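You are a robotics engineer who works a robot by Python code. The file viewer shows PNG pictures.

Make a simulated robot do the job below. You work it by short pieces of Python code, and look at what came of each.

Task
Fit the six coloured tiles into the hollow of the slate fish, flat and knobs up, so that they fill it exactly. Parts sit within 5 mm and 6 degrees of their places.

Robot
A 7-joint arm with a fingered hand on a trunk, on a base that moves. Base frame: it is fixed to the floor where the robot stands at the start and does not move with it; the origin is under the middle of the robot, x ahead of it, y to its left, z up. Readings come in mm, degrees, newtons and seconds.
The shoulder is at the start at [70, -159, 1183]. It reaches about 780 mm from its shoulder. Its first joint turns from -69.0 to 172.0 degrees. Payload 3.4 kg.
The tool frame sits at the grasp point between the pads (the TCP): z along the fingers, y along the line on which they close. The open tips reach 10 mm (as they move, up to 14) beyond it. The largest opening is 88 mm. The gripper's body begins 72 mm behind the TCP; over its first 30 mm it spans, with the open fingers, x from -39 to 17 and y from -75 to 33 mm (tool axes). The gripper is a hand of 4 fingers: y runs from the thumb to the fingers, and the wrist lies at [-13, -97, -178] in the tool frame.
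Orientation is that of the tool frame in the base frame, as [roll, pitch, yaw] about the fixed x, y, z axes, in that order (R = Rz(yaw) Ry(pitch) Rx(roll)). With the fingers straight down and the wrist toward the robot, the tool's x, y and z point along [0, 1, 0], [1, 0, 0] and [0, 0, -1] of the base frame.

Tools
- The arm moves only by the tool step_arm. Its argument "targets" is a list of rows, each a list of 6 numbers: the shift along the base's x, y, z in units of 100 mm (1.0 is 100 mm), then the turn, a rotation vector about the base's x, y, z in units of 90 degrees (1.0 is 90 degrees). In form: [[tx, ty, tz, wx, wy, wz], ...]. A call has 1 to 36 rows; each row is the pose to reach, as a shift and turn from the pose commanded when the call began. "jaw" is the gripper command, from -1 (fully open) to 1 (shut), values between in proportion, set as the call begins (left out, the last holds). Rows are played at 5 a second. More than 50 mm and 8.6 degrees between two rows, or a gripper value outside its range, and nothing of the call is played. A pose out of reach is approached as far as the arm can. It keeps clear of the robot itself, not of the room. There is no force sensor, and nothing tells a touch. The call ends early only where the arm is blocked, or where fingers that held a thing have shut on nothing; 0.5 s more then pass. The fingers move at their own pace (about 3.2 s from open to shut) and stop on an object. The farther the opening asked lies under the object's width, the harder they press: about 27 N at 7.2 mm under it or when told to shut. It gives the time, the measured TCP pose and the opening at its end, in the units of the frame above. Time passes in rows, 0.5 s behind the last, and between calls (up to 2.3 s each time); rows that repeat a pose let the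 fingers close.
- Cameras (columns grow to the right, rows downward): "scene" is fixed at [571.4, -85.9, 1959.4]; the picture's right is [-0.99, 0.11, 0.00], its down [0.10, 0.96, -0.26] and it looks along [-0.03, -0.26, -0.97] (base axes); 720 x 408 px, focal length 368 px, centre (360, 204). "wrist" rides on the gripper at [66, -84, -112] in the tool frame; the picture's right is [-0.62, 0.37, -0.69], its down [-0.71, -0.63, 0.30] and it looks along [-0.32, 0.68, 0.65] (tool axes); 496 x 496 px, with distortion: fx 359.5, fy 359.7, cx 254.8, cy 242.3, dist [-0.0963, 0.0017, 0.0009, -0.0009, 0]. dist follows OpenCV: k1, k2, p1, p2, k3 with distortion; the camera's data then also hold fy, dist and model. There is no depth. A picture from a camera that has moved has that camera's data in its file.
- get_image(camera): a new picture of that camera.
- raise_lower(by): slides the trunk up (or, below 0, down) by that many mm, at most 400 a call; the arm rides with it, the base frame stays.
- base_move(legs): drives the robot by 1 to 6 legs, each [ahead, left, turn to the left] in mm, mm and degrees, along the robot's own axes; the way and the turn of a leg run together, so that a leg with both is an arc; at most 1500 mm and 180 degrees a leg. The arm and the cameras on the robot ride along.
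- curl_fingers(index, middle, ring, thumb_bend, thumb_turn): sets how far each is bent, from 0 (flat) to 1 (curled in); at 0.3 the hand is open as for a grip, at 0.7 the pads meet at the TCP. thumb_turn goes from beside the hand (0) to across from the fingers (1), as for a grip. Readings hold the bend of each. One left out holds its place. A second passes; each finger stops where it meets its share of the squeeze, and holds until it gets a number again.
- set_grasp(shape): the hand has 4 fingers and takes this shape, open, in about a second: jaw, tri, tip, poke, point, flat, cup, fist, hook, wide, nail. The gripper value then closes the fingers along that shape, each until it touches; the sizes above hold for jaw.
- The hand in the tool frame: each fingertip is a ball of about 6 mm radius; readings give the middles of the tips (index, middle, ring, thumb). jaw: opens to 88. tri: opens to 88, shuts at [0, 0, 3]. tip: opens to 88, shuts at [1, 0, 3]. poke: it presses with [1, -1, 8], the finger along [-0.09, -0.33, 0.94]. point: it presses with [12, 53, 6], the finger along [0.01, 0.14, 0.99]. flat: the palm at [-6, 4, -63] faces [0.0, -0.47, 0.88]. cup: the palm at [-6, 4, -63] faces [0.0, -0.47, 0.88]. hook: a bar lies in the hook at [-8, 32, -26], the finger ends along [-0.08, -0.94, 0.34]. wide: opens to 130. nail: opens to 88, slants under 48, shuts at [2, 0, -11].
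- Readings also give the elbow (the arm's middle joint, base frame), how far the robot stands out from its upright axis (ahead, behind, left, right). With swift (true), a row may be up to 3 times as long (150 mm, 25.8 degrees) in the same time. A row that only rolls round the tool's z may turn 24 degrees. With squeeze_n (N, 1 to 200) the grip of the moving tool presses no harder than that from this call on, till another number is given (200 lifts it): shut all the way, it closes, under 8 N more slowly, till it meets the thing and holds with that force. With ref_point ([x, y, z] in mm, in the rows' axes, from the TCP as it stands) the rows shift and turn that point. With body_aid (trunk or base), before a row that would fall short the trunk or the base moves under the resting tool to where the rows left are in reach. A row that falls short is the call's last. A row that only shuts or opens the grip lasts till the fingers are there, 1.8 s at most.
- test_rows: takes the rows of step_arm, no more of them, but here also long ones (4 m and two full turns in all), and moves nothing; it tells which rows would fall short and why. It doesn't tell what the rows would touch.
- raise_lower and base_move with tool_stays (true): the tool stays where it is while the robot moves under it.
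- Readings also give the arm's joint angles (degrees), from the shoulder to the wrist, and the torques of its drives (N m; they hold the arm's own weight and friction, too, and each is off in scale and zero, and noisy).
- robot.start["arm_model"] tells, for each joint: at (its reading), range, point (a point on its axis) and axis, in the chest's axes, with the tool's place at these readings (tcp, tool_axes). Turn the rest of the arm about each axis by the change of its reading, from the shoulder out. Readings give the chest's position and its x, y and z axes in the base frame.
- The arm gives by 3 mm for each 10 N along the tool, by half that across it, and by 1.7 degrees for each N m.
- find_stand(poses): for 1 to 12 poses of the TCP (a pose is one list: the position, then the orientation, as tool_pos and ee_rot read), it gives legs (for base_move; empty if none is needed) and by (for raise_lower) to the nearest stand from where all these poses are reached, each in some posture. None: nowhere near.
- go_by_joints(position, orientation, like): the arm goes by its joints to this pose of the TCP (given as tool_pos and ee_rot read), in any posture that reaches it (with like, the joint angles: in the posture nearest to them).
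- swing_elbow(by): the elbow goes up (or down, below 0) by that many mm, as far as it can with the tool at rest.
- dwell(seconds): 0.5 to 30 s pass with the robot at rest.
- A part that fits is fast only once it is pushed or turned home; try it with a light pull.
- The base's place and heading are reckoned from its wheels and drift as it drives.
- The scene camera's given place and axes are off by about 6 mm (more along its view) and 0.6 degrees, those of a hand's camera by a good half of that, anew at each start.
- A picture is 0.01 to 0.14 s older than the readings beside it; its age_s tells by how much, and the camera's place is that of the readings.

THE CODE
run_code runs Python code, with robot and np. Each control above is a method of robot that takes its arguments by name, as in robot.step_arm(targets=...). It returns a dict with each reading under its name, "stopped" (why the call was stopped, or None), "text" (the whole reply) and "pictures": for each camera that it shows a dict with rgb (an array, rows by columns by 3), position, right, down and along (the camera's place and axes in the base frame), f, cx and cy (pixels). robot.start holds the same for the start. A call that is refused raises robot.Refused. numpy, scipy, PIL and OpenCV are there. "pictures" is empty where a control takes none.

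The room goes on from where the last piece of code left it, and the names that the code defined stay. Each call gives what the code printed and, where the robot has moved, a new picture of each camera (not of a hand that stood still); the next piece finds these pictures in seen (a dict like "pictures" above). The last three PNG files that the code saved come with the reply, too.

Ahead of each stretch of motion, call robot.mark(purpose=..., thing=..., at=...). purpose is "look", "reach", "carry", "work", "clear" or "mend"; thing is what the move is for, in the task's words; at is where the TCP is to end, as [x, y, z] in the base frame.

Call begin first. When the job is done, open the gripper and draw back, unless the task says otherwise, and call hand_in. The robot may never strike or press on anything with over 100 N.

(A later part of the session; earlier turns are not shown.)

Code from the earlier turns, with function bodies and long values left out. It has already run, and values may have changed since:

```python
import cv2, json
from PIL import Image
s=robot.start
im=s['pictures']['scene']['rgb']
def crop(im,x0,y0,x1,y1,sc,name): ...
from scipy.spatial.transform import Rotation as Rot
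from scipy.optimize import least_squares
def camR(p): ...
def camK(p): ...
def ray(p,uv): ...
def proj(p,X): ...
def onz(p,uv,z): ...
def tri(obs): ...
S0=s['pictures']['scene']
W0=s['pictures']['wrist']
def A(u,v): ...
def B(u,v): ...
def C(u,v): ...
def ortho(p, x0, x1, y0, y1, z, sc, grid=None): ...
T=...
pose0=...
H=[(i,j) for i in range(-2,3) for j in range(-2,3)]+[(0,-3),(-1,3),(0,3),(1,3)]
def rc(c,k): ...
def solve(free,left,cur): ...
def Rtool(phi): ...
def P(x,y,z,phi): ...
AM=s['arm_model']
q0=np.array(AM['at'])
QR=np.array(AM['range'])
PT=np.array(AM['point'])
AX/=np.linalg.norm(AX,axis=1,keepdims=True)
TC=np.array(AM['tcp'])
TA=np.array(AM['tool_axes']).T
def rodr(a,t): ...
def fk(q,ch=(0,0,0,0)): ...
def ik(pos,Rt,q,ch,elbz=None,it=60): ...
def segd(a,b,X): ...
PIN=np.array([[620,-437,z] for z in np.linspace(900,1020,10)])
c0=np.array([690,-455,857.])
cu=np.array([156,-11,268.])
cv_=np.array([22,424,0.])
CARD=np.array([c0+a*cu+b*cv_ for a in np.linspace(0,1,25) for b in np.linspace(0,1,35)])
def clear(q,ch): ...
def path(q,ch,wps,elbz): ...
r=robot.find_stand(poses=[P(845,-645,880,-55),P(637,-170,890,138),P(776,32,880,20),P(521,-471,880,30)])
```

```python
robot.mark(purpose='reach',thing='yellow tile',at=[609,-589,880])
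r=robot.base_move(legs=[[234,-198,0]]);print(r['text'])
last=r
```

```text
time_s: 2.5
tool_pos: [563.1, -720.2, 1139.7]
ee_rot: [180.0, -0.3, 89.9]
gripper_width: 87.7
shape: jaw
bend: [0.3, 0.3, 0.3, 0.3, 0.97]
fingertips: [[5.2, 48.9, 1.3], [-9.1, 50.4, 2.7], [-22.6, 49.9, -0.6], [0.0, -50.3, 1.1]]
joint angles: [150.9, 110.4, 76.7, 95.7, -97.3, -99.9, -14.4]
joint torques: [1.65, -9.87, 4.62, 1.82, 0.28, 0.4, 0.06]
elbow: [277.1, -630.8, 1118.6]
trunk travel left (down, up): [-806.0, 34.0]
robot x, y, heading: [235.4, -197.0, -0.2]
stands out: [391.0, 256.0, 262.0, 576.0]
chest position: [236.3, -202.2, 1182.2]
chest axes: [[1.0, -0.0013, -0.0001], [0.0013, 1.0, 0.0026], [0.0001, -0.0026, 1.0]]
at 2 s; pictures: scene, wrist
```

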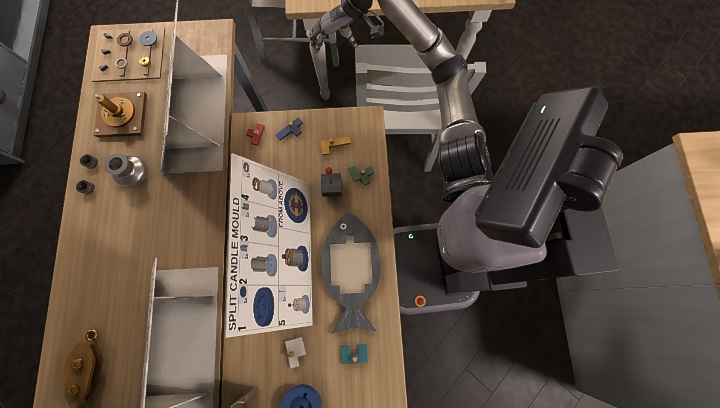

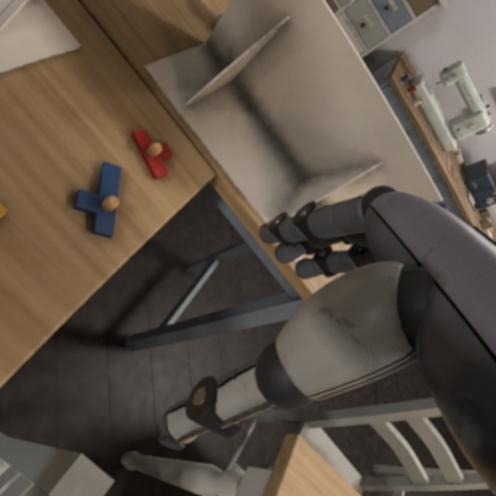

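```python
from scipy.ndimage import gaussian_filter1d
PICS={'w0':W0,'w1':seen['wrist']}
def Rof(r): return Rot.from_euler('xyz',r['ee_rot'],degrees=True).as_matrix()
def phiof(r):
    R=Rof(r);a=np.degrees(np.arctan2(R[1,1],R[0,1]));return a if a>-140 else a+360
def plan(wps,v=42,w=8,blend=0.6,tilt=None,r0=None):
    r0=r0 or last
    p0=np.array(r0['tool_pos']);R0=Rof(r0);ph0=phiof(r0)
    W=np.array([np.r_[p0,ph0]]+[list(x) for x in wps],float)
    def L(W):
        d=np.diff(W,axis=0);return np.r_[0,np.cumsum(np.maximum(np.linalg.norm(d[:,:3],axis=1)/v,np.abs(d[:,3])/w)+1e-9)]
    l=L(W);ds=0.01;n=max(int(l[-1]/ds),5)
    D=np.stack([np.interp(np.linspace(0,l[-1],n),l,W[:,k]) for k in range(4)],1)
    if len(wps)>1 and blend:
        m=int(4*blend/ds)+1;D=gaussian_filter1d(np.pad(D,((m,m),(0,0)),mode='edge'),blend/ds,axis=0,mode='nearest')
    l=L(D);N=1
    while True:
        k=np.arange(N);sp=np.minimum(1,np.minimum(k+1,N-k)*0.4)
        if sp.sum()>=l[-1]:break
        N+=1
    ss=np.cumsum(sp)/sp.sum()
    X=np.stack([np.interp(ss*l[-1],l,D[:,k]) for k in range(4)],1)
    t0=Rot.from_matrix(Rtool(ph0).T@R0).as_rotvec();t1=np.zeros(3) if tilt is None else np.array(tilt)
    rows=[]
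    for x,a in zip(X,ss):
        R=Rtool(x[3])@Rot.from_rotvec(t0+(t1-t0)*a).as_matrix()
        rows.append(np.r_[(x[:3]-p0)/100,Rot.from_matrix(R@R0.T).as_rotvec()/(np.pi/2)].tolist())
    return rows,X
def show(r):
    print('stopped',r['stopped'],'| t',r['time_s'],'pos',r['tool_pos'],'rot',r['ee_rot'],'phi %.1f'%phiof(r),'w',r['gripper_width'])
    print(' q',r['joint angles'],'elb',r['elbow'],'chest',r['chest position'],'\n tq',r['joint torques'],'tips',r['fingertips'],r['bend'])
    if r['stopped'] or not r['text'].startswith('time_s'): print(r['text'][:400])
def go(wps,jaw=None,sq=None,hold=0,**k):
    global last
    rows,X=plan(wps,**k);rows+= [rows[-1]]*hold
    assert len(rows)<=36,len(rows)
    kw={}
    if jaw is not None: kw['jaw']=jaw
    if sq is not None: kw['squeeze_n']=sq
    last=robot.step_arm(targets=rows,**kw);show(last);return last
def test(wps,**k):
    rows,X=plan(wps,**k);print(len(rows),'rows');print(robot.test_rows(targets=rows)['text'])
def jawfor(wd): return 1-2*wd/88
test([(600,-615,970,65)])
```

```text
10 rows
every row is in reach
fingertips at the last pose, as now bent (base frame): [[616.0, -566.0, 969.0], [629.0, -571.0, 968.0], [642.0, -577.0, 971.0], [579.0, -658.0, 970.0]]
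at 2 s; pictures: scene, wrist
```

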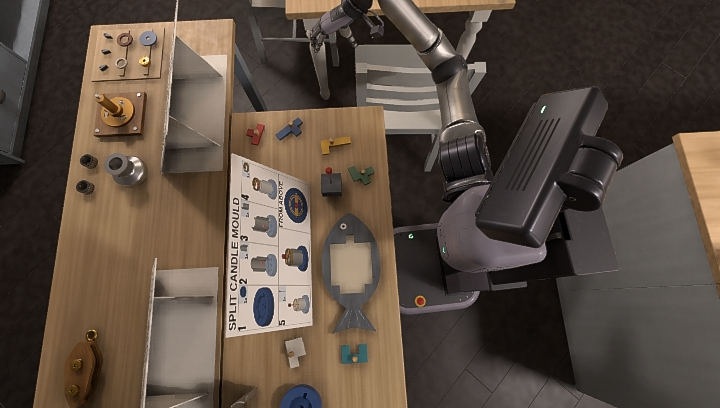

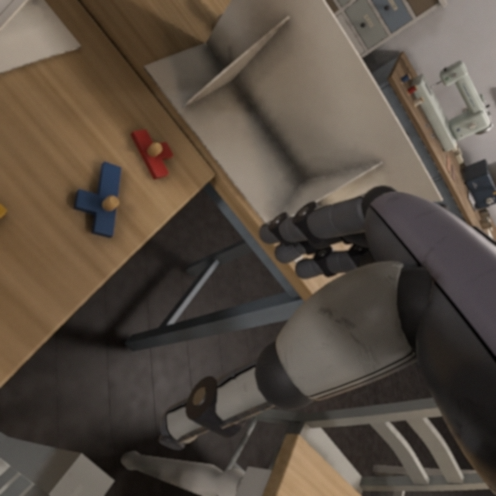

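```python
robot.mark(purpose='reach',thing='yellow tile',at=[609,-589,880])
last=robot.set_grasp(shape='tri');show(last)
r=go([(604,-600,950,68)],jaw=jawfor(40))
```

```text
stopped None | t 3.4 pos [563.5, -718.7, 1141.1] rot [180.0, -0.2, 89.9] phi -0.1 w 86.5
 q [150.9, 110.4, 76.7, 95.7, -97.3, -99.9, -14.3] elb [277.1, -630.8, 1118.6] chest [235.9, -201.8, 1182.2] 
 tq [1.87, -9.96, 4.65, 1.58, 0.3, 0.47, 0.02] tips [[6.6, 49.4, 1.8], [-6.9, 50.2, 2.8], [-21.7, -6.1, -42.3], [0.0, -50.3, 1.1]] [0.31, 0.3, 0.93, 0.3, 0.97]
stopped None | t 6.8 pos [603.8, -599.5, 949.0] rot [179.9, -0.1, 157.9] phi 67.9 w 38.7
 q [146.8, 105.9, 36.1, 93.1, -67.4, -82.6, -75.8] elb [291.3, -635.9, 1120.7] chest [236.0, -201.0, 1183.3] 
 tq [3.15, -8.92, 5.98, 1.33, 0.54, 0.23, 0.07] tips [[6.5, 25.9, 2.3], [-7.0, 25.7, 2.8], [-21.8, -5.4, -47.1], [0.4, -25.7, 1.2]] [0.52, 0.52, 0.95, 0.53, 1.0]
at 7 s; pictures: scene, wrist
```

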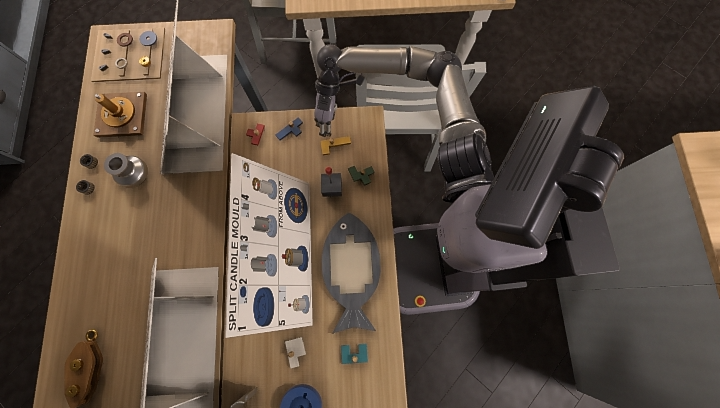

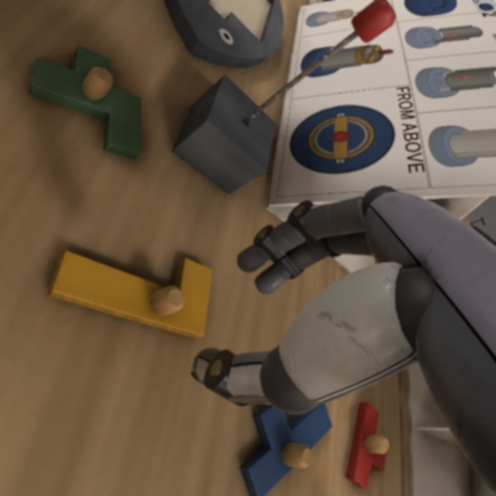

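```python
def snap(n=6,cam='wrist'):
    ps=[robot.get_image(camera=cam)['pictures'][cam] for _ in range(n)]
    p=dict(ps[-1]);p['rgbf']=np.mean([q['rgb'].astype(np.float32) for q in ps],0);p['rgb']=np.clip(p['rgbf']+.5,0,255).astype(np.uint8)
    p['tool_pos']=np.array(last['tool_pos']);p['R']=Rof(last);p['tips']=np.array(last['fingertips'])
    print('noise',np.std(ps[0]['rgb'].astype(float)-ps[-1]['rgb']).round(2),[q['position'] for q in (ps[0],ps[-1])])
    return p
PICS['w2']=W2=snap()
def bright(im,g=1.6): return np.clip(im.astype(float)*g,0,255).astype(np.uint8)
crop(bright(W2['rgbf']),40,230,240,360,6,'a.png')
crop(bright(W2['rgbf'],2),15,35,165,170,6,'b.png')
crop(bright(W2['rgbf']),230,390,400,496,6,'c.png')
print(robot.get_image(camera='wrist')['text'][:200])
```

```text
noise 1.51 [array([ 510.4, -653.9, 1059.7]), array([ 510.4, -653.9, 1059.7])]
taken
at 7 s; pictures: a.png, b.png, c.png
```

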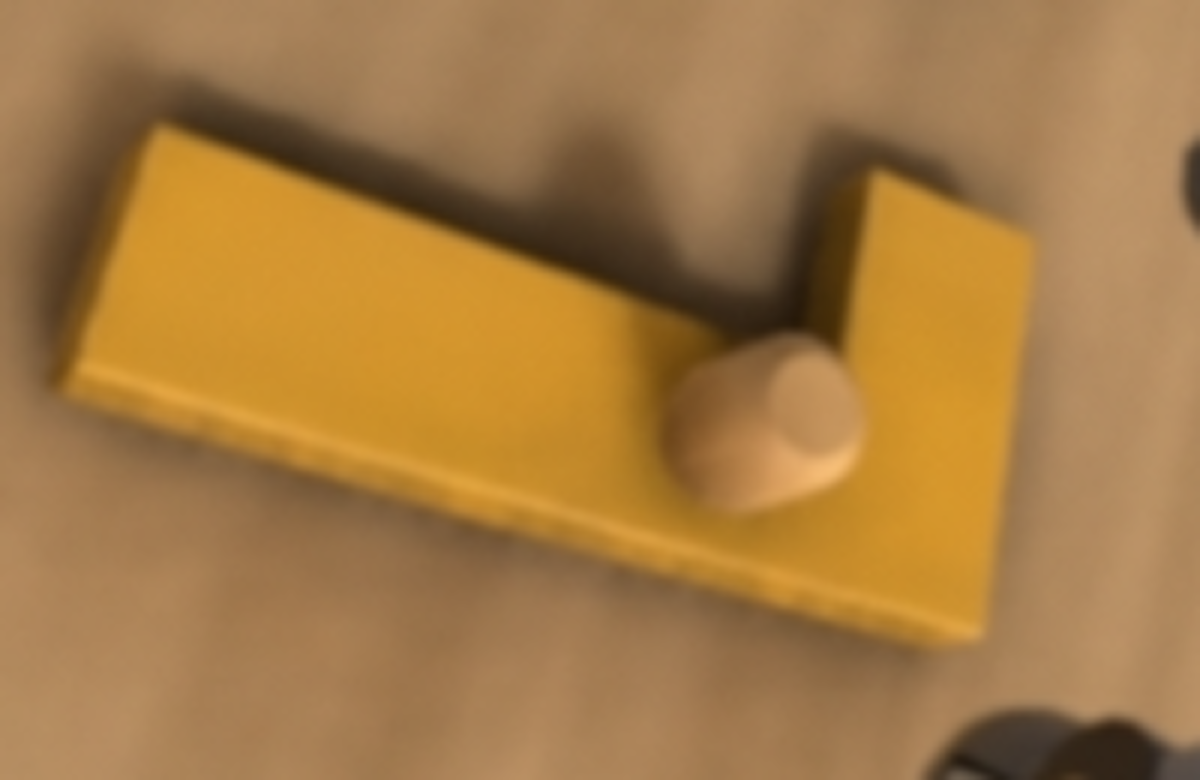

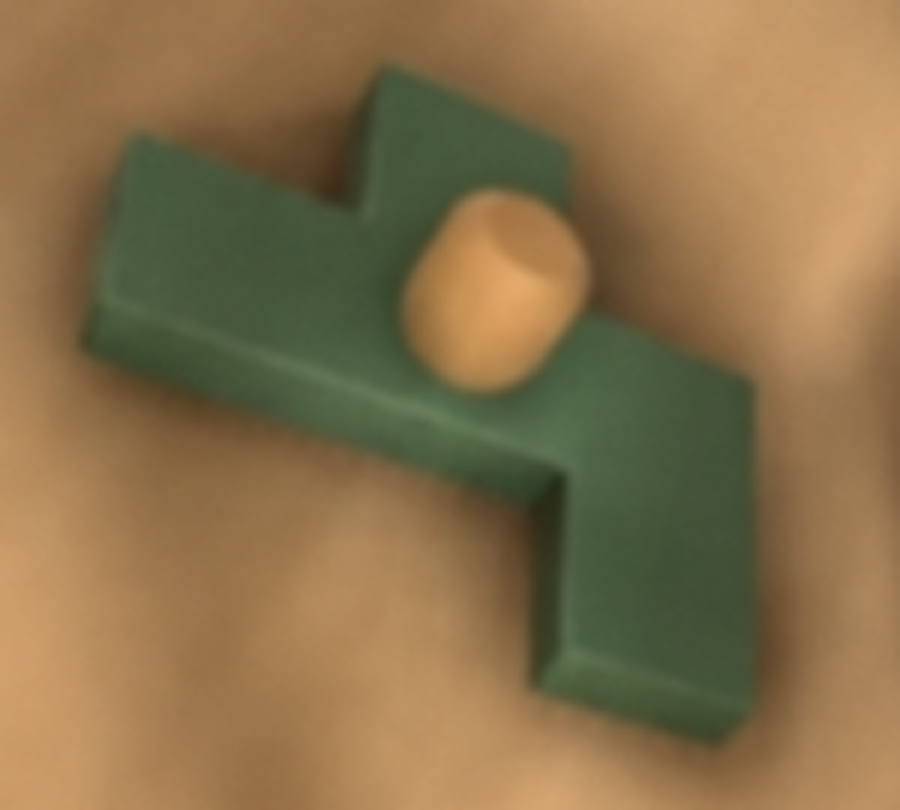

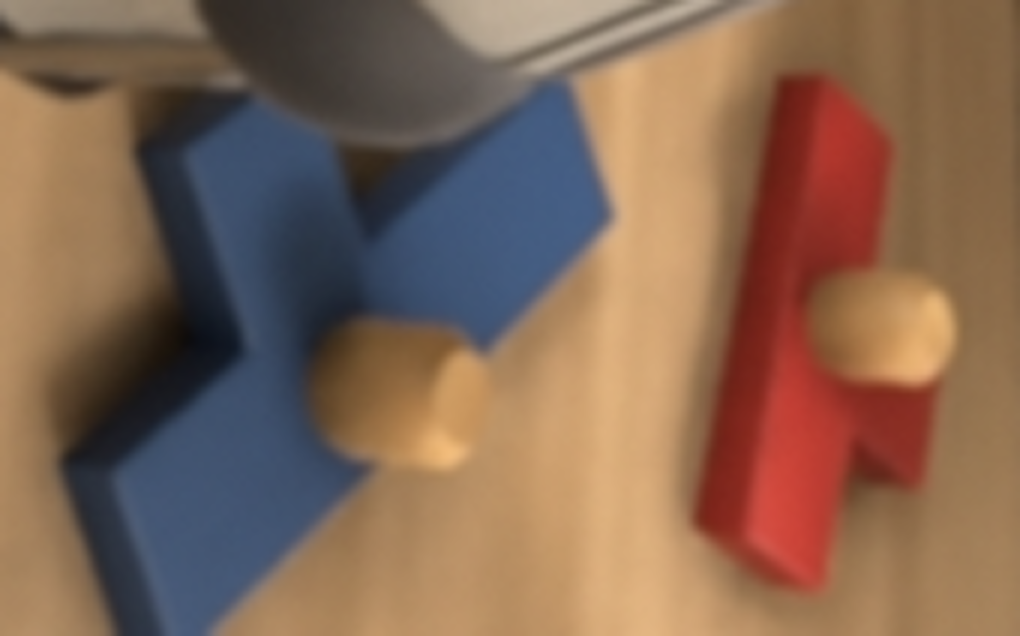

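```python
for p,r_ in((W0,s),(W2,last)):
    R=Rof(r_);print(R.T@(p['position']-r_['tool_pos']),(R.T@camR(p)).T.round(4).tolist())
def outline(cells):
    E={}
    cs=set(cells)
    for i,j in cs:
        if (i,j-1) not in cs:E[(i-.5,j-.5)]=(i+.5,j-.5)
        if (i+1,j) not in cs:E[(i+.5,j-.5)]=(i+.5,j+.5)
        if (i,j+1) not in cs:E[(i+.5,j+.5)]=(i-.5,j+.5)
        if (i-1,j) not in cs:E[(i-.5,j+.5)]=(i-.5,j-.5)
    v=[min(E)]
    while E[v[-1]]!=v[0]:v.append(E[v[-1]])
    v=np.array(v);d0=v-np.roll(v,1,0);d1=np.roll(v,-1,0)-v;k=np.abs(d0-d1).sum(1)>0
    n=np.c_[-(d0+d1)[:,1],(d0+d1)[:,0]]
    return v[k],n[k]   # ccw vertices, inward offset directions
OL={n:outline(c) for n,c in T.items()};OL['H']=outline(H)
def vert(n,c,a,g):
    v,nn=OL[n];k=np.argmin(np.abs(v-c).sum(1));assert np.allclose(v[k],c),(n,c);return v[k]*a+nn[k]*g
def Rz(d): return rodr([0,0,1],np.radians(d))
def U(x0,y0,sc): return lambda u,v:np.array([x0+(u+.5)/sc-.5,y0+(v+.5)/sc-.5])
ua,ub,uc,u0=U(40,230,6),U(15,35,6),U(230,390,6),U(90,150,6)
OBS=[]
def add(im_,n,f,lst):
    for c,lv,uv in lst: OBS.append((im_,n,c,lv,f(*uv)))
add('w2','yellow',ua,[((-2.5,.5),0,(160,122)),((-2.5,-.5),0,(77,365)),((1.5,-.5),0,(985,635)),((1.5,1.5),0,(1036,238)),((.5,1.5),0,(874,167)),((-2.5,-.5),-1,(52,388)),((1.5,-.5),-1,(925,650)),(None,1,(812,402))])
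add('w2','green',ub,[((-1.5,.5),0,(135,127)),((-1.5,-.5),0,(105,297)),((-.5,.5),0,(362,215)),((-.5,1.5),0,(385,60)),((.5,1.5),0,(572,145)),((1.5,.5),0,(755,380)),((1.5,-1.5),0,(757,708)),((.5,-1.5),0,(567,657)),((.5,-.5),0,(570,465)),((-1.5,-.5),-1,(80,348)),((.5,-1.5),-1,(532,690)),((1.5,-1.5),-1,(718,745)),(None,1,(535,237))])
add('w2','blue',uc,[((-1.5,.5),0,(113,470)),((-.5,.5),0,(248,357)),((-.5,1.5),0,(185,150)),((.5,.5),0,(370,245)),((2.5,-.5),0,(615,215)),((-1.5,.5),-1,(62,462)),((-.5,1.5),-1,(135,150)),(None,1,(462,398))])
add('w2','red',uc,[((-.5,1.5),0,(824,73)),((.5,1.5),0,(893,140)),((-.5,-1.5),0,(745,542)),((.5,-1.5),0,(820,592)),((1.5,-.5),0,(920,490)),((.5,-.5),0,(850,432)),((-.5,1.5),-1,(780,75)),((-.5,-1.5),-1,(695,525))])
add('w0','green',u0,[((-.5,1.5),0,(65,265)),((.5,1.5),0,(112,187)),((.5,.5),0,(212,243)),((1.5,.5),0,(253,168)),((1.5,-1.5),0,(430,283)),((.5,-1.5),0,(398,358)),((-1.5,-.5),0,(228,478)),((-1.5,.5),0,(125,422)),((-.5,.5),0,(170,328))])
add('w0','yellow',u0,[((-2.5,.5),0,(640,608)),((-2.5,-.5),0,(708,668)),((1.5,-.5),0,(860,412)),((1.5,1.5),0,(742,292)),((.5,1.5),0,(703,340)),((.5,.5),0,(768,402))])
PICS['s0']=S0
crop(bright(PICS['w1']['rgb']),60,115,190,250,7,'a.png')
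crop(bright(W2['rgbf'],2),180,190,340,410,5,'b.png')
```

```text
[  64.99  -85.5  -110.77] [[-0.6184, 0.3674, -0.6947], [-0.7149, -0.6302, 0.303], [-0.3265, 0.684, 0.6523]]
[  66.26  -85.35 -110.73] [[-0.6207, 0.3686, -0.692], [-0.714, -0.6305, 0.3047], [-0.324, 0.6832, 0.6544]]
at 7 s; pictures: a.png, b.png
```

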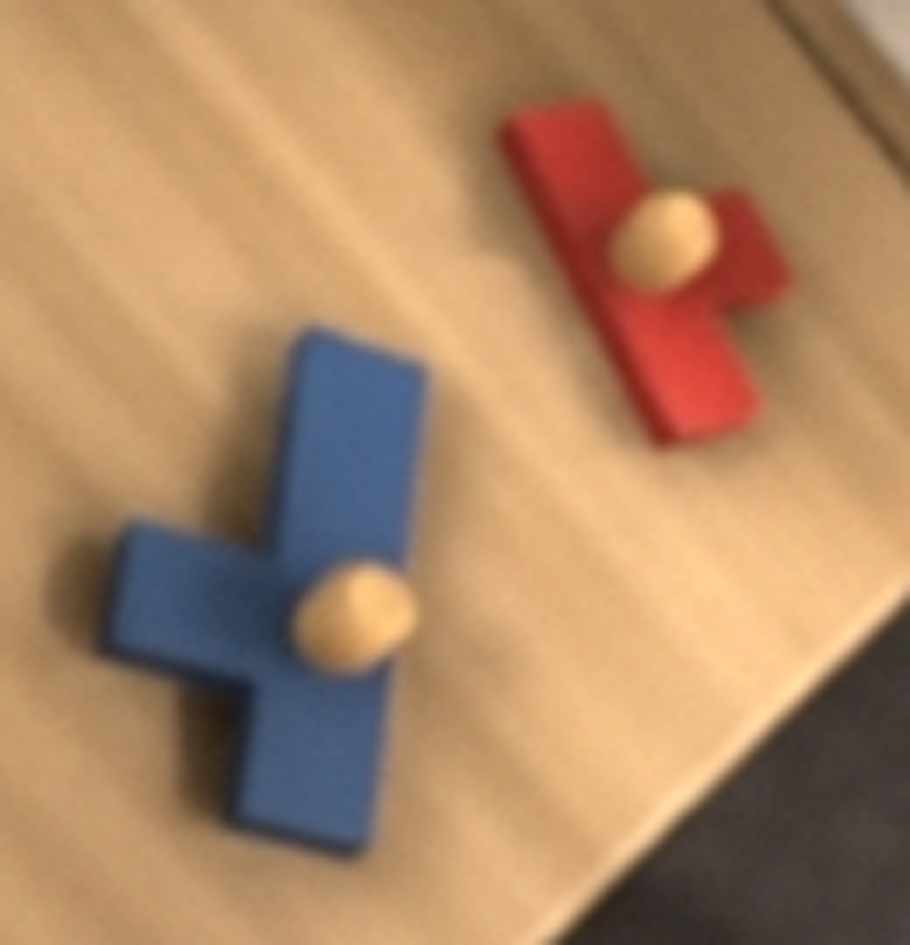

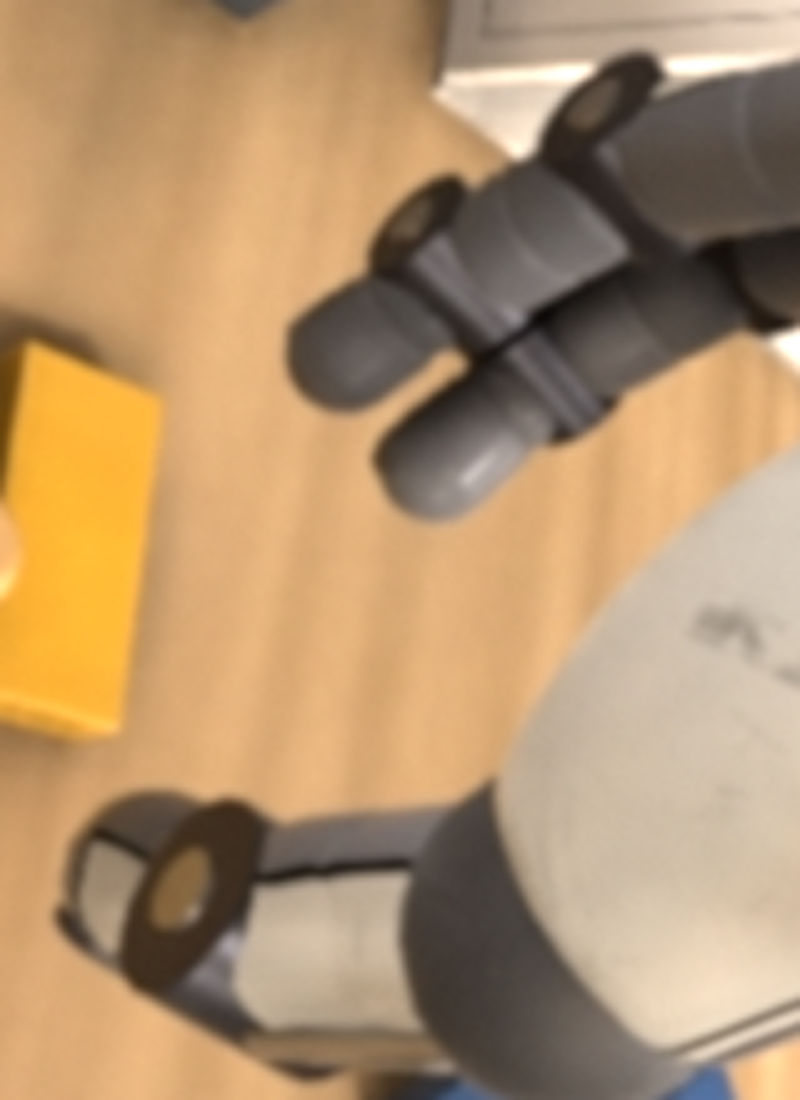

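```python
u1=U(60,115,7)
add('w1','blue',u1,[((2.5,.5),0,(310,325)),((2.5,-.5),0,(429,370)),((-1.5,-.5),0,(371,840)),((-1.5,.5),0,(245,810)),((-.5,.5),0,(262,672)),((-.5,1.5),0,(113,637)),((.5,1.5),0,(135,517)),((.5,.5),0,(280,552))])
add('w1','red',u1,[((-.5,1.5),0,(515,112)),((.5,1.5),0,(601,98)),((1.5,.5),0,(742,185)),((1.5,-.5),0,(796,280)),((.5,-1.5),0,(764,410)),((-.5,-1.5),0,(678,437))])
ut=U(180,190,5);TIPOBS=[(W2['tips'][0],ut(345,352)),(W2['tips'][1],ut(435,462)),(W2['tips'][3],ut(150,878))]
CT=np.array([65.8,-85.0,-111.2]);CR=Rot.from_matrix(np.array([[-0.6196,0.368,-0.6933],[-0.7144,-0.6303,0.3038],[-0.3250,0.6836,0.6534]]).T).as_matrix()
def toolcam():
    p={k:W2[k] for k in('f','fy','cx','cy','dist')};p.update(position=CT,right=CR[:,0],down=CR[:,1],along=CR[:,2]);return p
def adj(p,o,wd=None):
    R=camR(p);q=dict(p);pos=p['position']+R@o[:3];R=R@Rot.from_rotvec(np.radians(o[3:])).as_matrix()
    if wd is not None: R=Rz(wd[2])@R;pos=Rz(wd[2])@pos+[wd[0],wd[1],0]
    q.update(position=pos,right=R[:,0],down=R[:,1],along=R[:,2]);return q
for X,uv in TIPOBS: print(proj(toolcam(),X),uv)
names=['yellow','green','blue','red'];ims=['w0','w1','w2']
def unpack(x):
    return dict(a=x[0],g=x[1],z=x[2],t=x[3],h=x[4],o=x[5:11],dr=x[11:14],pose={n:x[14+3*i:17+3*i] for i,n in enumerate(names)},pn={m:x[26+6*i:32+6*i] for i,m in enumerate(ims)})
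def res(x):
    u=unpack(x);cams={m:adj(PICS[m],u['o']+u['pn'][m],u['dr'] if m=='w0' else None) for m in ims};e=[]
    for m,n,c,lv,uv in OBS:
        l=np.r_[vert(n,c,u['a'],u['g']) if c else (0,0),{0:0,-1:-u['t'],1:u['h']}[lv]]
        po=u['pose'][n];e+=list((proj(cams[m],Rz(po[2])@l+[po[0],po[1],u['z']])[0]-uv)/.6)
    for X,uv in TIPOBS:e+=list((proj(adj(toolcam(),u['o']),X)[0]-uv)/1.5)
    e+=list(u['o']/[2.5,2.5,3,.3,.3,.3])+list(u['dr']/[3,3,.3])
    for m in ims:e+=list(u['pn'][m]/[.6,.6,.6,.1,.1,.1])
    return np.array(e)
x0=np.r_[24,.5,865,10,18,np.zeros(9),np.ravel([pose0[n] for n in names]),np.zeros(18)]
so=least_squares(res,x0);u=unpack(so.x);sd=unpack(np.sqrt(np.diag(np.linalg.inv(so.jac.T@so.jac))))
for k in u:print(k,u[k],'\n    +-',sd[k])
print(np.std(so.fun),np.abs(so.fun).max())
```

```text
[[252.4  257.09]] [248.6 260. ]
[[268.87 277.21]] [266.6 282. ]
[[213.78 356.84]] [209.6 365.2]
a 23.851454294864123 
    +- 0.17083873143424905
g 0.6871777119294435 
    +- 0.09199573291445062
z 869.7397426117878 
    +- 1.8689953008652953
t 8.66142259263701 
    +- 0.2565366274094656
h 18.315369976820786 
    +- 0.35749334646031555
o [ 1.59 -2.06  2.4  -0.11 -0.14 -0.4 ] 
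    +- [0.51 0.74 1.31 0.22 0.14 0.18]
dr [ 0.42 -1.11  0.13] 
    +- [2.1  2.18 0.16]
pose {'yellow': array([ 605.61, -579.82,    3.31]), 'green': array([ 520.01, -465.71,   18.57]), 'blue': array([ 729.19, -650.62,   35.14]), 'red': array([ 839.44, -635.36,  -19.19])} 
    +- {'yellow': array([1.17, 0.81, 0.3 ]), 'green': array([1.18, 1.36, 0.32]), 'blue': array([1.77, 0.97, 0.34]), 'red': array([2.47, 1.4 , 0.45])}
pn {'w0': array([ 0.06,  0.01, -0.  ,  0.02,  0.  , -0.01]), 'w1': array([-0.36,  0.27, -0.42, -0.04, -0.09, -0.01]), 'w2': array([ 0.41,  0.34,  0.24, -0.04,  0.06, -0.04])} 
    +- {'w0': array([0.58, 0.59, 0.59, 0.1 , 0.09, 0.09]), 'w1': array([0.57, 0.57, 0.58, 0.09, 0.09, 0.09]), 'w2': array([0.56, 0.58, 0.58, 0.09, 0.09, 0.09])}
0.7116752720047664 2.2783132900109138
at 7 s; pictures: none, as the robot has not moved
```

```python
CO=u['o'].copy()
robot.mark(purpose='reach',thing='yellow tile',at=[605.6,-579.8,883])
r=go([(605.6,-580,915,68),(605.6,-579.8,890,68)],jaw=jawfor(32),v=25)
PICS['w3']=W3=snap()
crop(bright(W3['rgbf']),60,200,330,400,4.5,'a.png')
R=Rof(last);print(R.T@(W3['position']-last['tool_pos']),(R.T@camR(W3)).T.round(4).tolist())
```

```text
stopped None | t 8.2 pos [604.2, -580.1, 890.5] rot [-179.8, 0.3, 158.0] phi 68.0 w 32.1
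 q [147.2, 106.2, 25.4, 94.5, -68.2, -72.4, -78.7] elb [292.8, -632.9, 1113.7] chest [237.3, -201.0, 1183.9] 
 tq [2.91, -8.36, 6.33, 1.24, 0.51, 0.13, -0.01] tips [[7.1, 22.0, 3.2], [-7.3, 22.6, 3.0], [-21.8, -5.4, -47.1], [-1.1, -21.7, 2.2]] [0.56, 0.56, 0.95, 0.54, 1.0]
noise 1.71 [array([ 511.4, -632.2, 1002.3]), array([ 511.4, -632.2, 1002.3])]
[  65.94  -83.46 -111.86] [[-0.6199, 0.368, -0.693], [-0.7142, -0.6303, 0.3043], [-0.3249, 0.6836, 0.6536]]
at 8 s; pictures: scene, wrist, a.png
```

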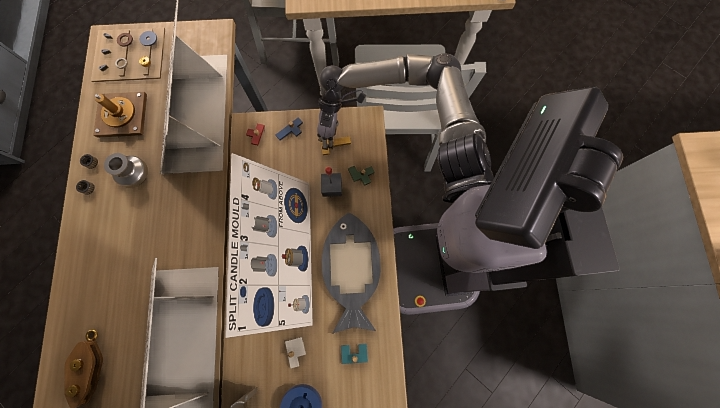

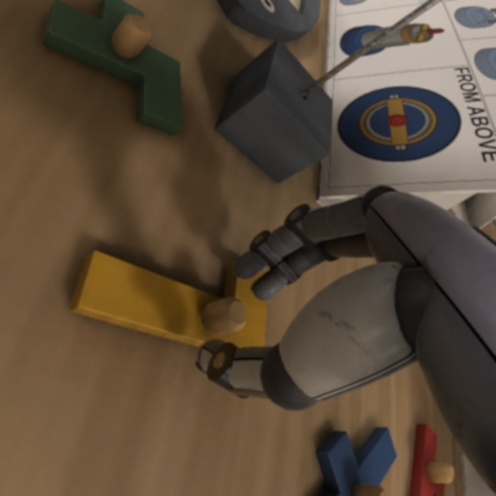

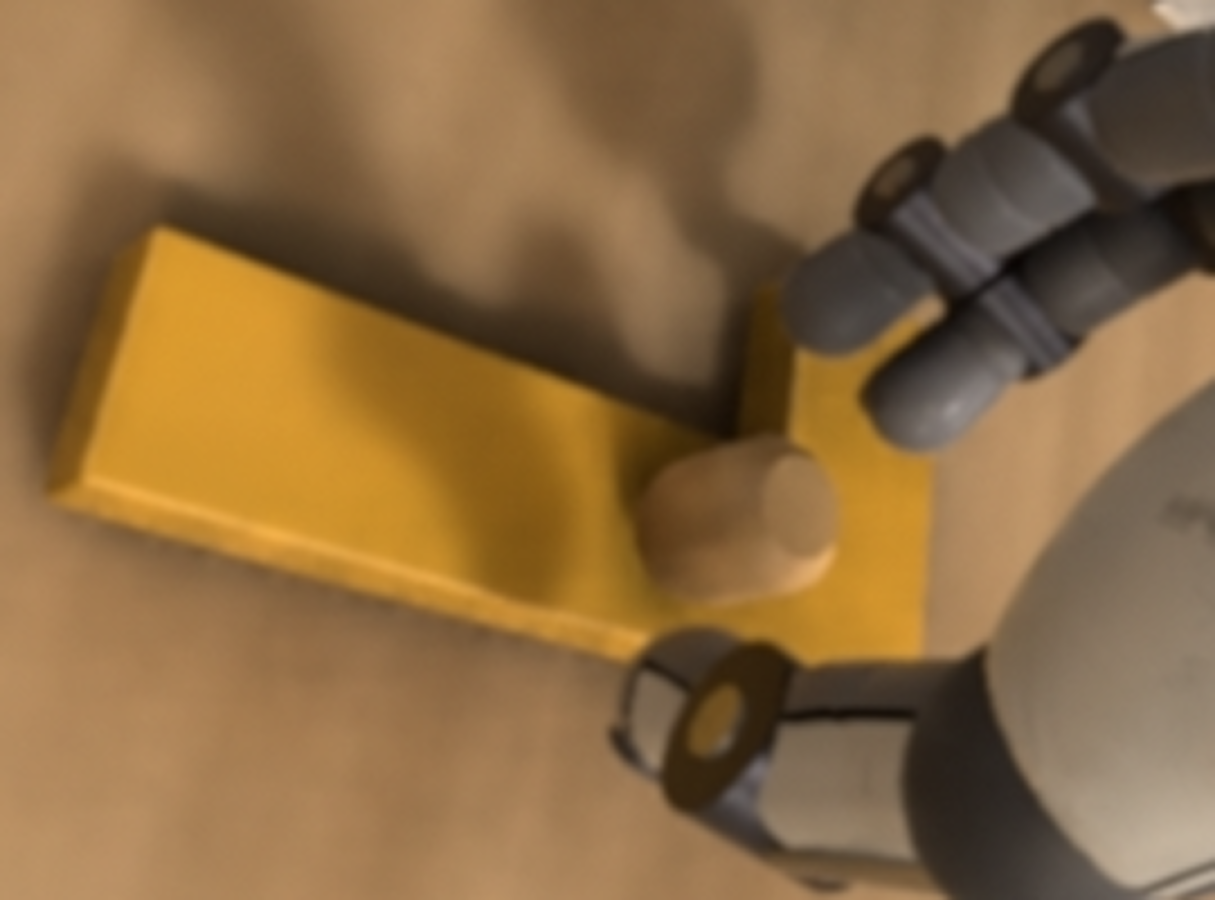

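```python
from scipy.ndimage import map_coordinates, gaussian_filter
G=dict(a=24.,g=.5,t=10.,rho=.8,h=18.3,kr=7.5,hg=-.5,hd=10.)
def handmask(p):
    m=np.zeros((496,496),np.uint8)
    cv2.fillPoly(m,[np.array([(496,270),(430,200),(385,184),(360,195),(300,200),(283,218),(255,228),(250,260),(290,288),(325,265),(365,258),(370,264),(325,282),(295,312),(275,345),(240,345),(222,338),(203,365),(215,388),(245,402),(268,400),(290,413),(330,402),(415,368),(470,496),(496,496)],np.int32)],1)
    tc=adj(toolcam(),CO)
    for i,rad,back in((0,15,(275,245)),(1,15,(290,270)),(3,21,(235,368))):
        c=proj(tc,p['tips'][i])[0];cv2.line(m,tuple(int(round(v)) for v in c),back,1,2*rad)
    return m
def pose4(x,y,z,th,rx=0,ry=0): return (Rot.from_rotvec(np.radians([rx,ry,0])).as_matrix()@Rz(th),np.array([x,y,z],float))
def inpoly(n,Q,G):
    cs=np.array(H if n=='H' else T[n]);c=np.round(Q/G['a'])
    return (np.abs(c[...,None,:]-cs).sum(-1)==0).any(-1)
def mpoints(n,S,G,cl):
    # S rows: edge, fraction, kind (0 top silhouette,1 bottom silhouette,2 crease,3 knob side,4 knob base, 5 knob top); cl camera in local frame
    v,nn=OL[n];e=S[:,0].astype(int);f=S[:,1][:,None];k=S[:,2]
    rho=G['rho'] if n!='H' else 0
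    V=v*G['a']+nn*((G['g']+rho) if n!='H' else G['hg'])
    e0=np.clip(e,0,len(V)-1);A_=V[e0];B_=V[(e0+1)%len(V)];d=(B_-A_)/np.linalg.norm(B_-A_,axis=1,keepdims=True)
    X=np.c_[A_+(B_-A_)*f,np.where(k==1,-(G['t'] if n!='H' else G['hd'])+rho,-rho)];D=np.c_[d,np.zeros(len(d))]
    out=np.c_[d[:,1],-d[:,0],np.where(k==1,-1,1)]
    w=np.cross(D,X-cl);w/=np.linalg.norm(w,axis=1,keepdims=True);w*=np.sign((w*out).sum(1))[:,None]
    w[k==2]=out[k==2]/np.sqrt(2)
    X=X+rho*w
    az=np.arctan2(cl[1],cl[0])
    m=k==3
    if m.any():
        an=az+np.where(e[m]==0,1,-1)*np.arccos(min(1,G['kr']/np.hypot(*cl[:2])))
        X[m]=np.c_[G['kr']*np.cos(an),G['kr']*np.sin(an),S[m,1]];D[m]=[0,0,1]
    m=k==4
    if m.any():
        an=az+S[m,1];X[m]=np.c_[G['kr']*np.cos(an),G['kr']*np.sin(an),0*an+G.get('kb',0)];D[m]=np.c_[-np.sin(an),np.cos(an),0*an]
    return X,D
def occluded(Xw,cam,objs,G,own):
    d=cam-Xw;d/=np.linalg.norm(d,axis=1,keepdims=True);ts=np.arange(2.5,70,1.);Q=Xw[:,None]+d[:,None]*ts[None,:,None];oc=np.zeros(len(Xw),bool);ok_=oc.copy()
    for n,(R,t) in objs.items():
        L=(Q-t)@R
        if n=='H': oc|=((~inpoly(n,L[...,:2],G))&(L[...,2]<-.2)&(np.abs(L[...,0])<85)&(np.abs(L[...,1])<120)).any(1)
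        else:
            oc|=(inpoly(n,L[...,:2],G)&(L[...,2]<0)&(L[...,2]>-G['t'])).any(1)
            kk=((np.hypot(L[...,0],L[...,1])<G['kr']+1.5)&(L[...,2]>0)&(L[...,2]<G['h']+.5)).any(1)
            if n==own: ok_|=kk
            else: oc|=kk
    return oc,ok_
def msamples(p,n,objs,G,kinds=(0,1,3,4),step=2.):
    R,t=objs[n];cl=(p['position']-t)@R;v,nn=OL[n];S=[]
    for e in range(len(v)):
        A_,B_=v[e]*G['a'],v[(e+1)%len(v)]*G['a'];L=np.linalg.norm(B_-A_);d=(B_-A_)/L;o=np.array([d[1],-d[0]])
        front=(cl[:2]-A_)@o>0
        for f in np.arange(3,L-2.9,step)/L:
            if n=='H':
                S.append((e,f,0 if front else 2))
                if not front:S.append((e,f,1))
            elif front:S+=[(e,f,1),(e,f,2)]
            else:S.append((e,f,0))
    if n!='H':
        S+=[(e,z,3) for e in(0,1) for z in np.arange(4,13,2.)]+[(0,a_,4) for a_ in np.linspace(-1,1,7)]
    S=np.array([x for x in S if x[2] in kinds],float)
    X,D=mpoints(n,S,G,cl);Xw=X@R.T+t
    bad=np.zeros(len(S),bool)
    for sh in(-2,0,2):
        oc,ok_=occluded(Xw+sh*(D@R.T)*(S[:,2:3]<3),p['position'],objs,G,n);bad|=oc|(ok_&(S[:,2]<3))
    c=(Xw-p['position'])@camR(p);bad|=(c[:,2]<10)|(np.hypot(c[:,0],c[:,1])>1.3*c[:,2])
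    uv=proj(p,Xw);hh,ww=p['rgb'].shape[:2];bad|=(uv<4).any(1)|(uv[:,0]>ww-5)|(uv[:,1]>hh-5)
    if 'mask' in p:bad|=p['mask'][np.clip(uv[:,1],0,hh-1).astype(int),np.clip(uv[:,0],0,ww-1).astype(int)]>0
    return S[~bad]
def mproj(p,n,S,pose,G,normal=False):
    R,t=pose;X,D=mpoints(n,S,G,(p['position']-t)@R);uv=proj(p,X@R.T+t)
    if not normal:return uv
    d=proj(p,(X+.5*D)@R.T+t)-uv;d/=np.linalg.norm(d,axis=1,keepdims=True);return uv,np.c_[-d[:,1],d[:,0]]
def measure(p,n,objs,G,rng=4,kinds=(0,1,3,4),thr=2.):
    S=msamples(p,n,objs,G,kinds)
    if len(S)==0:return S,np.zeros((0,2)),np.zeros((0,2))
    uv,N=mproj(p,n,S,objs[n],G,True);I=p.get('rgbf',p['rgb']).astype(float);ts=np.arange(-rng-2,rng+2.01,.25);pr=0
    for sh in(-1,0,1):
        Q=uv[:,None]+N[:,None]*ts[None,:,None]+sh*np.c_[N[:,1],-N[:,0]][:,None]
        pr=pr+np.stack([map_coordinates(I[...,c],[Q[...,1],Q[...,0]],order=1,mode='nearest') for c in range(3)],-1)/3
    gr=np.linalg.norm(gaussian_filter1d(pr,2.5,axis=1,order=1),axis=2)*4
    pk=(gr>=np.roll(gr,1,1))&(gr>=np.roll(gr,-1,1))&(np.abs(ts)<=rng)
    sc=gr*pk*np.exp(-.5*(ts/rng)**2);i=np.clip(sc.argmax(1),1,len(ts)-2);j=np.arange(len(S))
    a_,b_,c_=gr[j,i-1],gr[j,i],gr[j,i+1];off=ts[i]+.25*np.clip(.5*(a_-c_)/(a_-2*b_+c_-1e-9),-1,1)
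    ok=sc.max(1)>thr
    return S[ok],(uv+N*off[:,None])[ok],N[ok]
def overlay(p,objs,G,box,sc,name,M=None,gain=1.6):
    x0,y0,x1,y1=box;o=cv2.resize(bright(p.get('rgbf',p['rgb']),gain)[y0:y1,x0:x1],None,fx=sc,fy=sc,interpolation=cv2.INTER_CUBIC)
    f=lambda q:tuple(int(round(v*4)) for v in((q-[x0,y0]+.5)*sc-.5))
    for n in objs:
        S=msamples(p,n,objs,G,(0,1,2,3,4),1.5)
        if len(S):
            for q in mproj(p,n,S,objs[n],G):cv2.circle(o,f(q),5,(0,255,255),-1,cv2.LINE_AA,2)
    for m in (M or []):
        for q in m[1]:cv2.circle(o,f(q),5,(255,0,255),-1,cv2.LINE_AA,2)
    Image.fromarray(o).save(name)
for p in(W2,W3):p['mask']=handmask(p)
for m in('w0','w1'):
    PICS[m]=dict(PICS[m]);PICS[m]['tips']=np.array(s['fingertips']);PICS[m]['mask']=handmask(PICS[m])
# general bundle: named parameters with priors
PAR={'a':[24.],'g':[.5],'t':[10.],'rho':[.8],'kr':[7.5],'kb':[0.],'z':[869.5],'o':CO.copy(),'dr':u['dr'].copy()}
PRI={'a':([24],[1]),'rho':([.8],[.4]),'o':(np.zeros(6),[2.5,2.5,3,.3,.3,.3]),'dr':(np.zeros(3),[3,3,.3])}
for n in names:PAR[n]=u['pose'][n].copy()
VIEWS={}
def addview(m,ns):
    VIEWS[m]=ns;PAR.setdefault('pn'+m,np.zeros(6));PRI['pn'+m]=(np.zeros(6),[.6,.6,.6,.12,.12,.12])
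addview('w0',['yellow','green','red']);addview('w1',['blue','red']);addview('w2',names);addview('w3',names)
def geo(Pm):
    g=dict(G);g.update({k:Pm[k][0] for k in('a','g','t','rho','kr','kb','hg','hd') if k in Pm});return g
def camof(m,Pm=None):
    Pm=Pm or PAR;return adj(PICS[m],np.array(Pm['o'])+Pm.get('pn'+m,0),Pm['dr'] if m=='w0' else None)
def poseof(n,Pm=None):
    Pm=Pm or PAR;v=Pm[n];return pose4(v[0],v[1],Pm['z'][0] if len(v)==3 else v[3],v[2])
def bundle(rngs=(5,3,2),fixed=(),verbose=True):
    global G,CO
    keys=[k for k in PAR if k not in fixed];sz=np.cumsum([0]+[len(PAR[k]) for k in keys])
    def un(x):
        d=dict(PAR);d.update({k:x[sz[i]:sz[i+1]] for i,k in enumerate(keys)});return d
    for rng in rngs:
        g=geo(PAR);MM={}
        for m,ns in VIEWS.items():
            objs={n.split('_')[0]:poseof(n) for n in ns};objs.update(PICS[m].get('extra',{}))
            for n in ns:MM[m,n]=measure(camof(m),n.split('_')[0],objs,g,rng,kinds=(0,1) if n=='H' else (0,1,3,4))
        def rs(x):
            d=un(x);g=geo(d);e=[];cs={m:camof(m,d) for m in VIEWS}
            for (m,n),(S,uv,N) in MM.items():
                if len(S):
                    r_=((mproj(cs[m],n.split('_')[0],S,poseof(n,d),g)-uv)*N).sum(1)/.4
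                    e.append(np.sign(r_)*np.sqrt(np.log1p(r_**2))*.5)
            for X,uv in TIPOBS:e.append((proj(adj(toolcam(),d['o']),X)[0]-uv)/1.5)
            for k,(mu,sg) in PRI.items():e.append((np.array(d[k])-mu)/sg)
            return np.concatenate(e)
        so=least_squares(rs,np.concatenate([PAR[k] for k in keys]),x_scale='jac',max_nfev=15);PAR.update(un(so.x))
    sd=un(np.sqrt(np.diag(np.linalg.pinv(so.jac.T@so.jac))))
    if verbose:
        for k in keys:print(k,np.array(PAR[k]),'+-',sd[k] if k[:2]!='pn' else '')
    G=geo(PAR);CO=np.array(PAR['o']);return MM
u3=U(60,200,4.5);TIPOBS+=[(W3['tips'][0],u3(835,303)),(W3['tips'][1],u3(918,400)),(W3['tips'][3],u3(700,705))]
import time;t0=time.time();MM=bundle();print(time.time()-t0)
overlay(camof('w3'),{n:poseof(n) for n in names},G,(60,200,330,400),4.5,'a.png',[MM['w3',n] for n in names])
overlay(camof('w2'),{n:poseof(n) for n in names},G,(0,0,496,496),2.5,'b.png',[MM['w2',n] for n in names])
```

```text
a [23.92] +- [0.11]
g [0.38] +- [0.08]
t [9.57] +- [0.31]
rho [0.73] +- [0.35]
kr [7.59] +- [0.07]
kb [1.83] +- [0.24]
z [870.61] +- [1.35]
o [ 1.31 -1.82  1.41  0.07 -0.05 -0.41] +- [0.36 0.61 1.14 0.18 0.1  0.16]
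dr [-0.9  -0.74  0.15] +- [1.66 1.8  0.13]
yellow [ 605.57 -579.01    3.45] +- [0.95 0.6  0.26]
green [ 519.52 -464.91   18.9 ] +- [0.97 0.93 0.28]
blue [ 728.92 -649.44   34.82] +- [1.38 0.83 0.28]
red [ 840.25 -634.03  -19.47] +- [1.84 1.22 0.41]
pnw0 [-0.05  0.07  0.04  0.03  0.   -0.03] +- 
pnw1 [-0.35  0.28 -0.55 -0.02 -0.13 -0.02] +- 
pnw2 [ 0.6  -0.19  0.66 -0.03  0.12 -0.03] +- 
pnw3 [-0.08  0.62 -0.37 -0.06 -0.    0.  ] +- 
9.382362127304077
at 8 s; pictures: a.png, b.png
```

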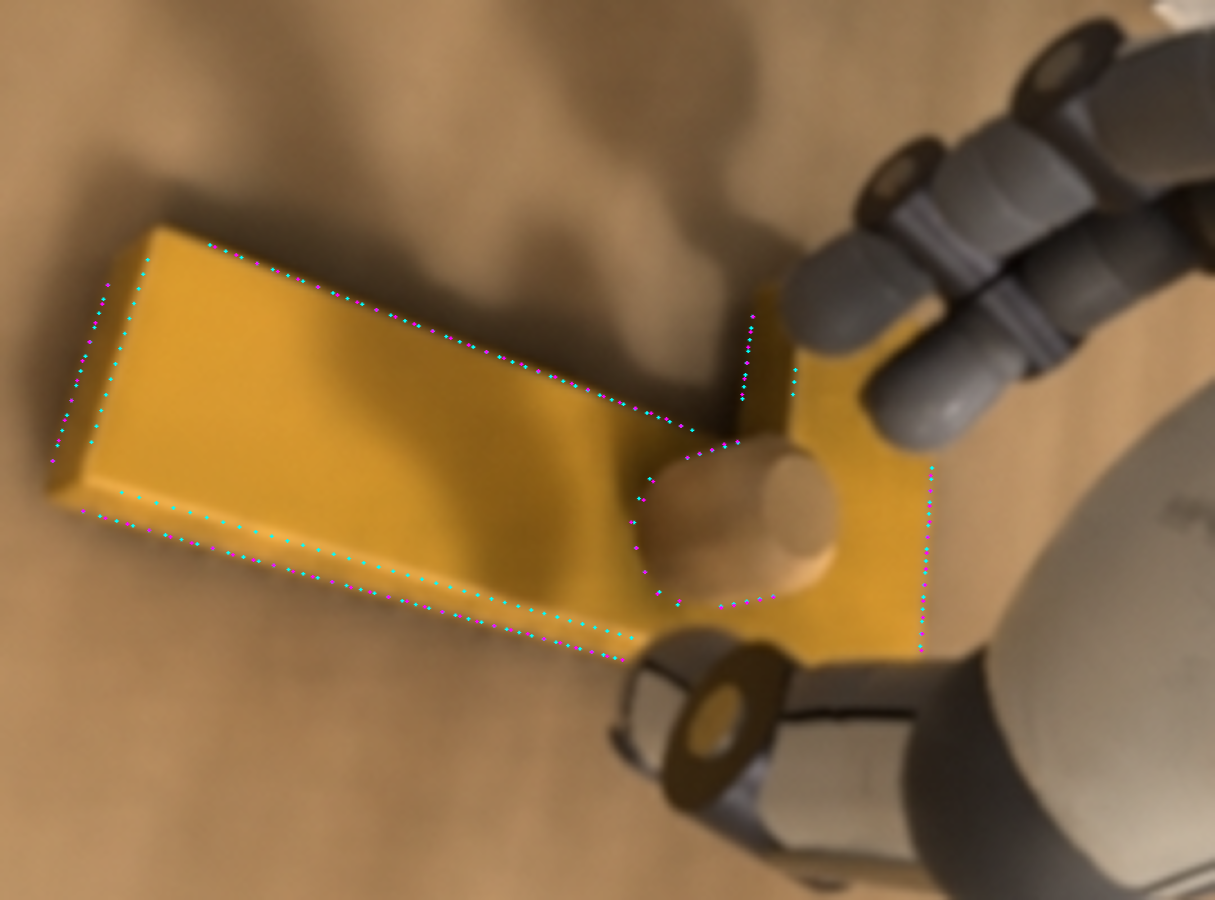

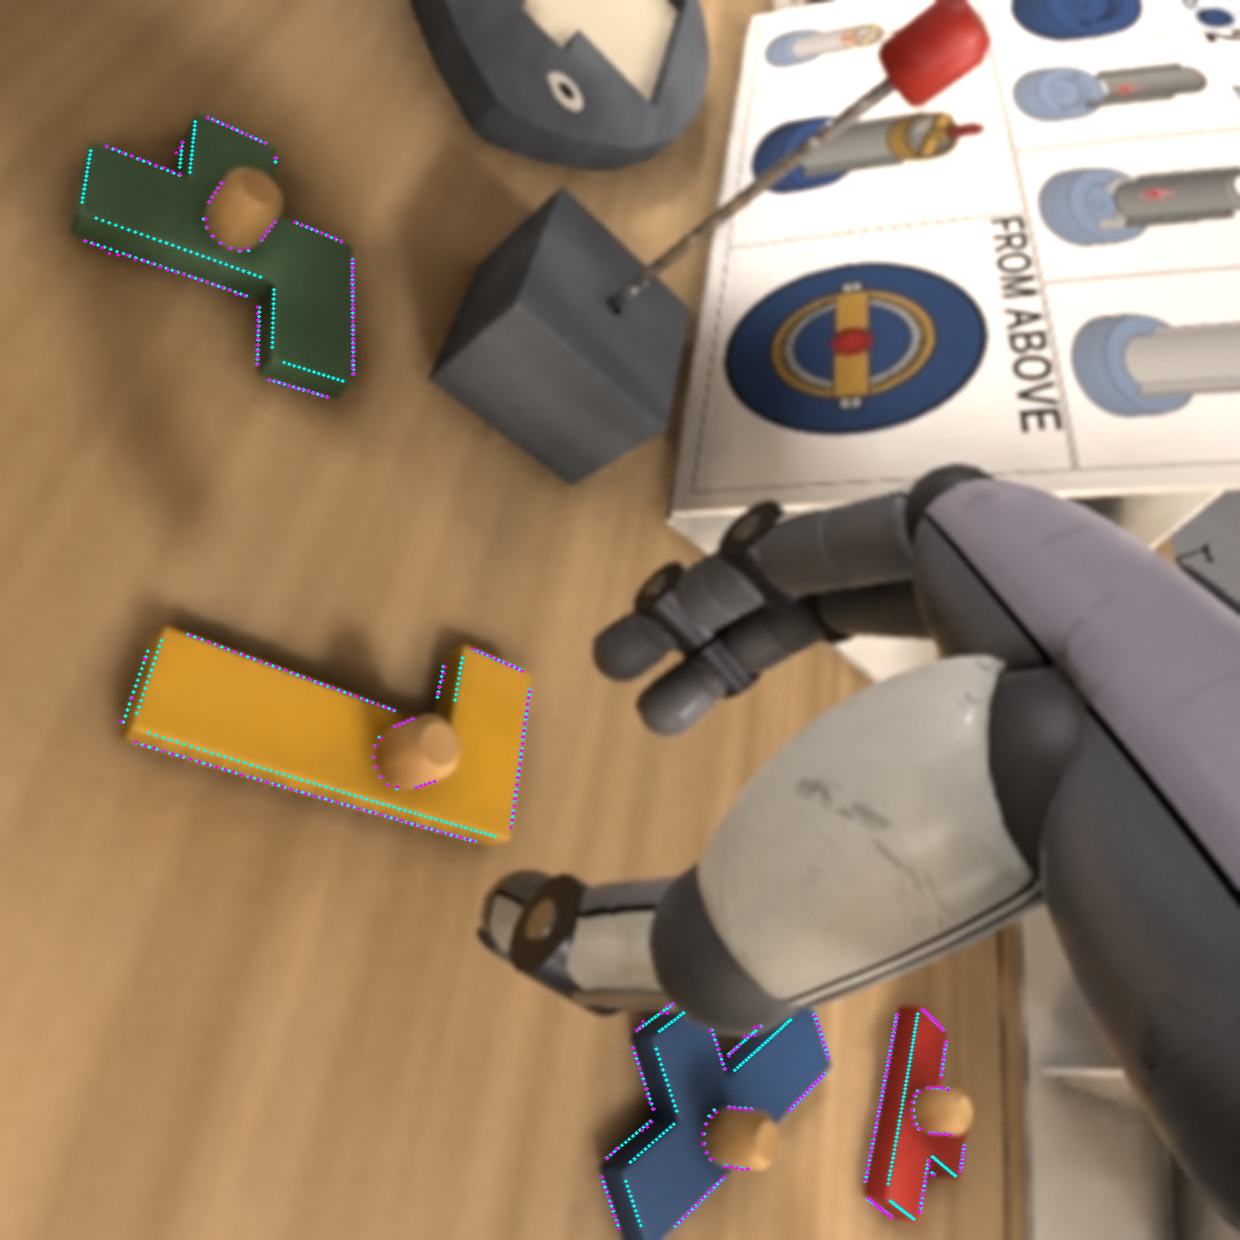

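```python
def toolfrom(cam):
    tc=adj(toolcam(),CO);R=camR(cam)@camR(tc).T;R=Rot.from_matrix(R).as_matrix();return R,cam['position']-R@tc['position']
def r0from(cam):
    R,t=toolfrom(cam);return dict(tool_pos=t,ee_rot=Rot.from_matrix(R).as_euler('xyz',degrees=True))
r0=r0from(camof('w3'));print(r0)
R,t=toolfrom(camof('w3'));print('knob base in tool',R.T@(poseof('yellow')[1]-t))
ZT=PAR['z'][0];ZG=ZT+12.5
y=PAR['yellow']
r=go([(y[0],y[1],ZG,68)],r0=r0,v=12)
last=robot.step_arm(targets=[[0]*6]*2,jaw=1,squeeze_n=10);show(last)
PICS['w4']=W4=snap()
crop(bright(W4['rgbf']),60,200,330,400,4.5,'a.png')
```

```text
{'tool_pos': array([ 604.64, -579.49,  891.08]), 'ee_rot': array([-179.76,    0.29,  157.95])}
knob base in tool [-0.58  0.87 20.47]
stopped None | t 9.2 pos [606.5, -579.1, 881.8] rot [179.8, -0.2, 158.0] phi 68.0 w 32.1
 q [148.6, 105.0, 21.8, 93.0, -66.4, -71.0, -80.1] elb [299.4, -628.5, 1114.4] chest [237.5, -201.0, 1183.9] 
 tq [4.15, -9.13, 5.48, 0.93, 0.62, 0.11, 0.05] tips [[7.1, 22.0, 3.2], [-7.3, 22.6, 3.0], [-21.8, -5.4, -47.1], [-1.1, -21.7, 2.2]] [0.56, 0.56, 0.95, 0.54, 1.0]
stopped None | t 11.5 pos [606.6, -579.2, 882.0] rot [179.8, -0.2, 158.0] phi 68.0 w 7.0
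 q [148.7, 104.9, 21.8, 93.0, -66.3, -71.0, -80.1] elb [299.4, -628.5, 1114.4] chest [237.4, -201.0, 1183.9] 
 tq [3.59, -8.28, 6.13, 1.12, 0.53, 0.03, 0.03] tips [[8.4, 8.9, 3.5], [-7.0, 7.9, 3.4], [-20.8, -6.8, -51.9], [-0.6, -10.2, 3.1]] [0.67, 0.68, 1.0, 0.66, 1.0]
noise 2.77 [array([ 514.2, -634.3,  995.5]), array([ 514.2, -634.3,  995.5])]
at 11 s; pictures: scene, wrist, a.png
```

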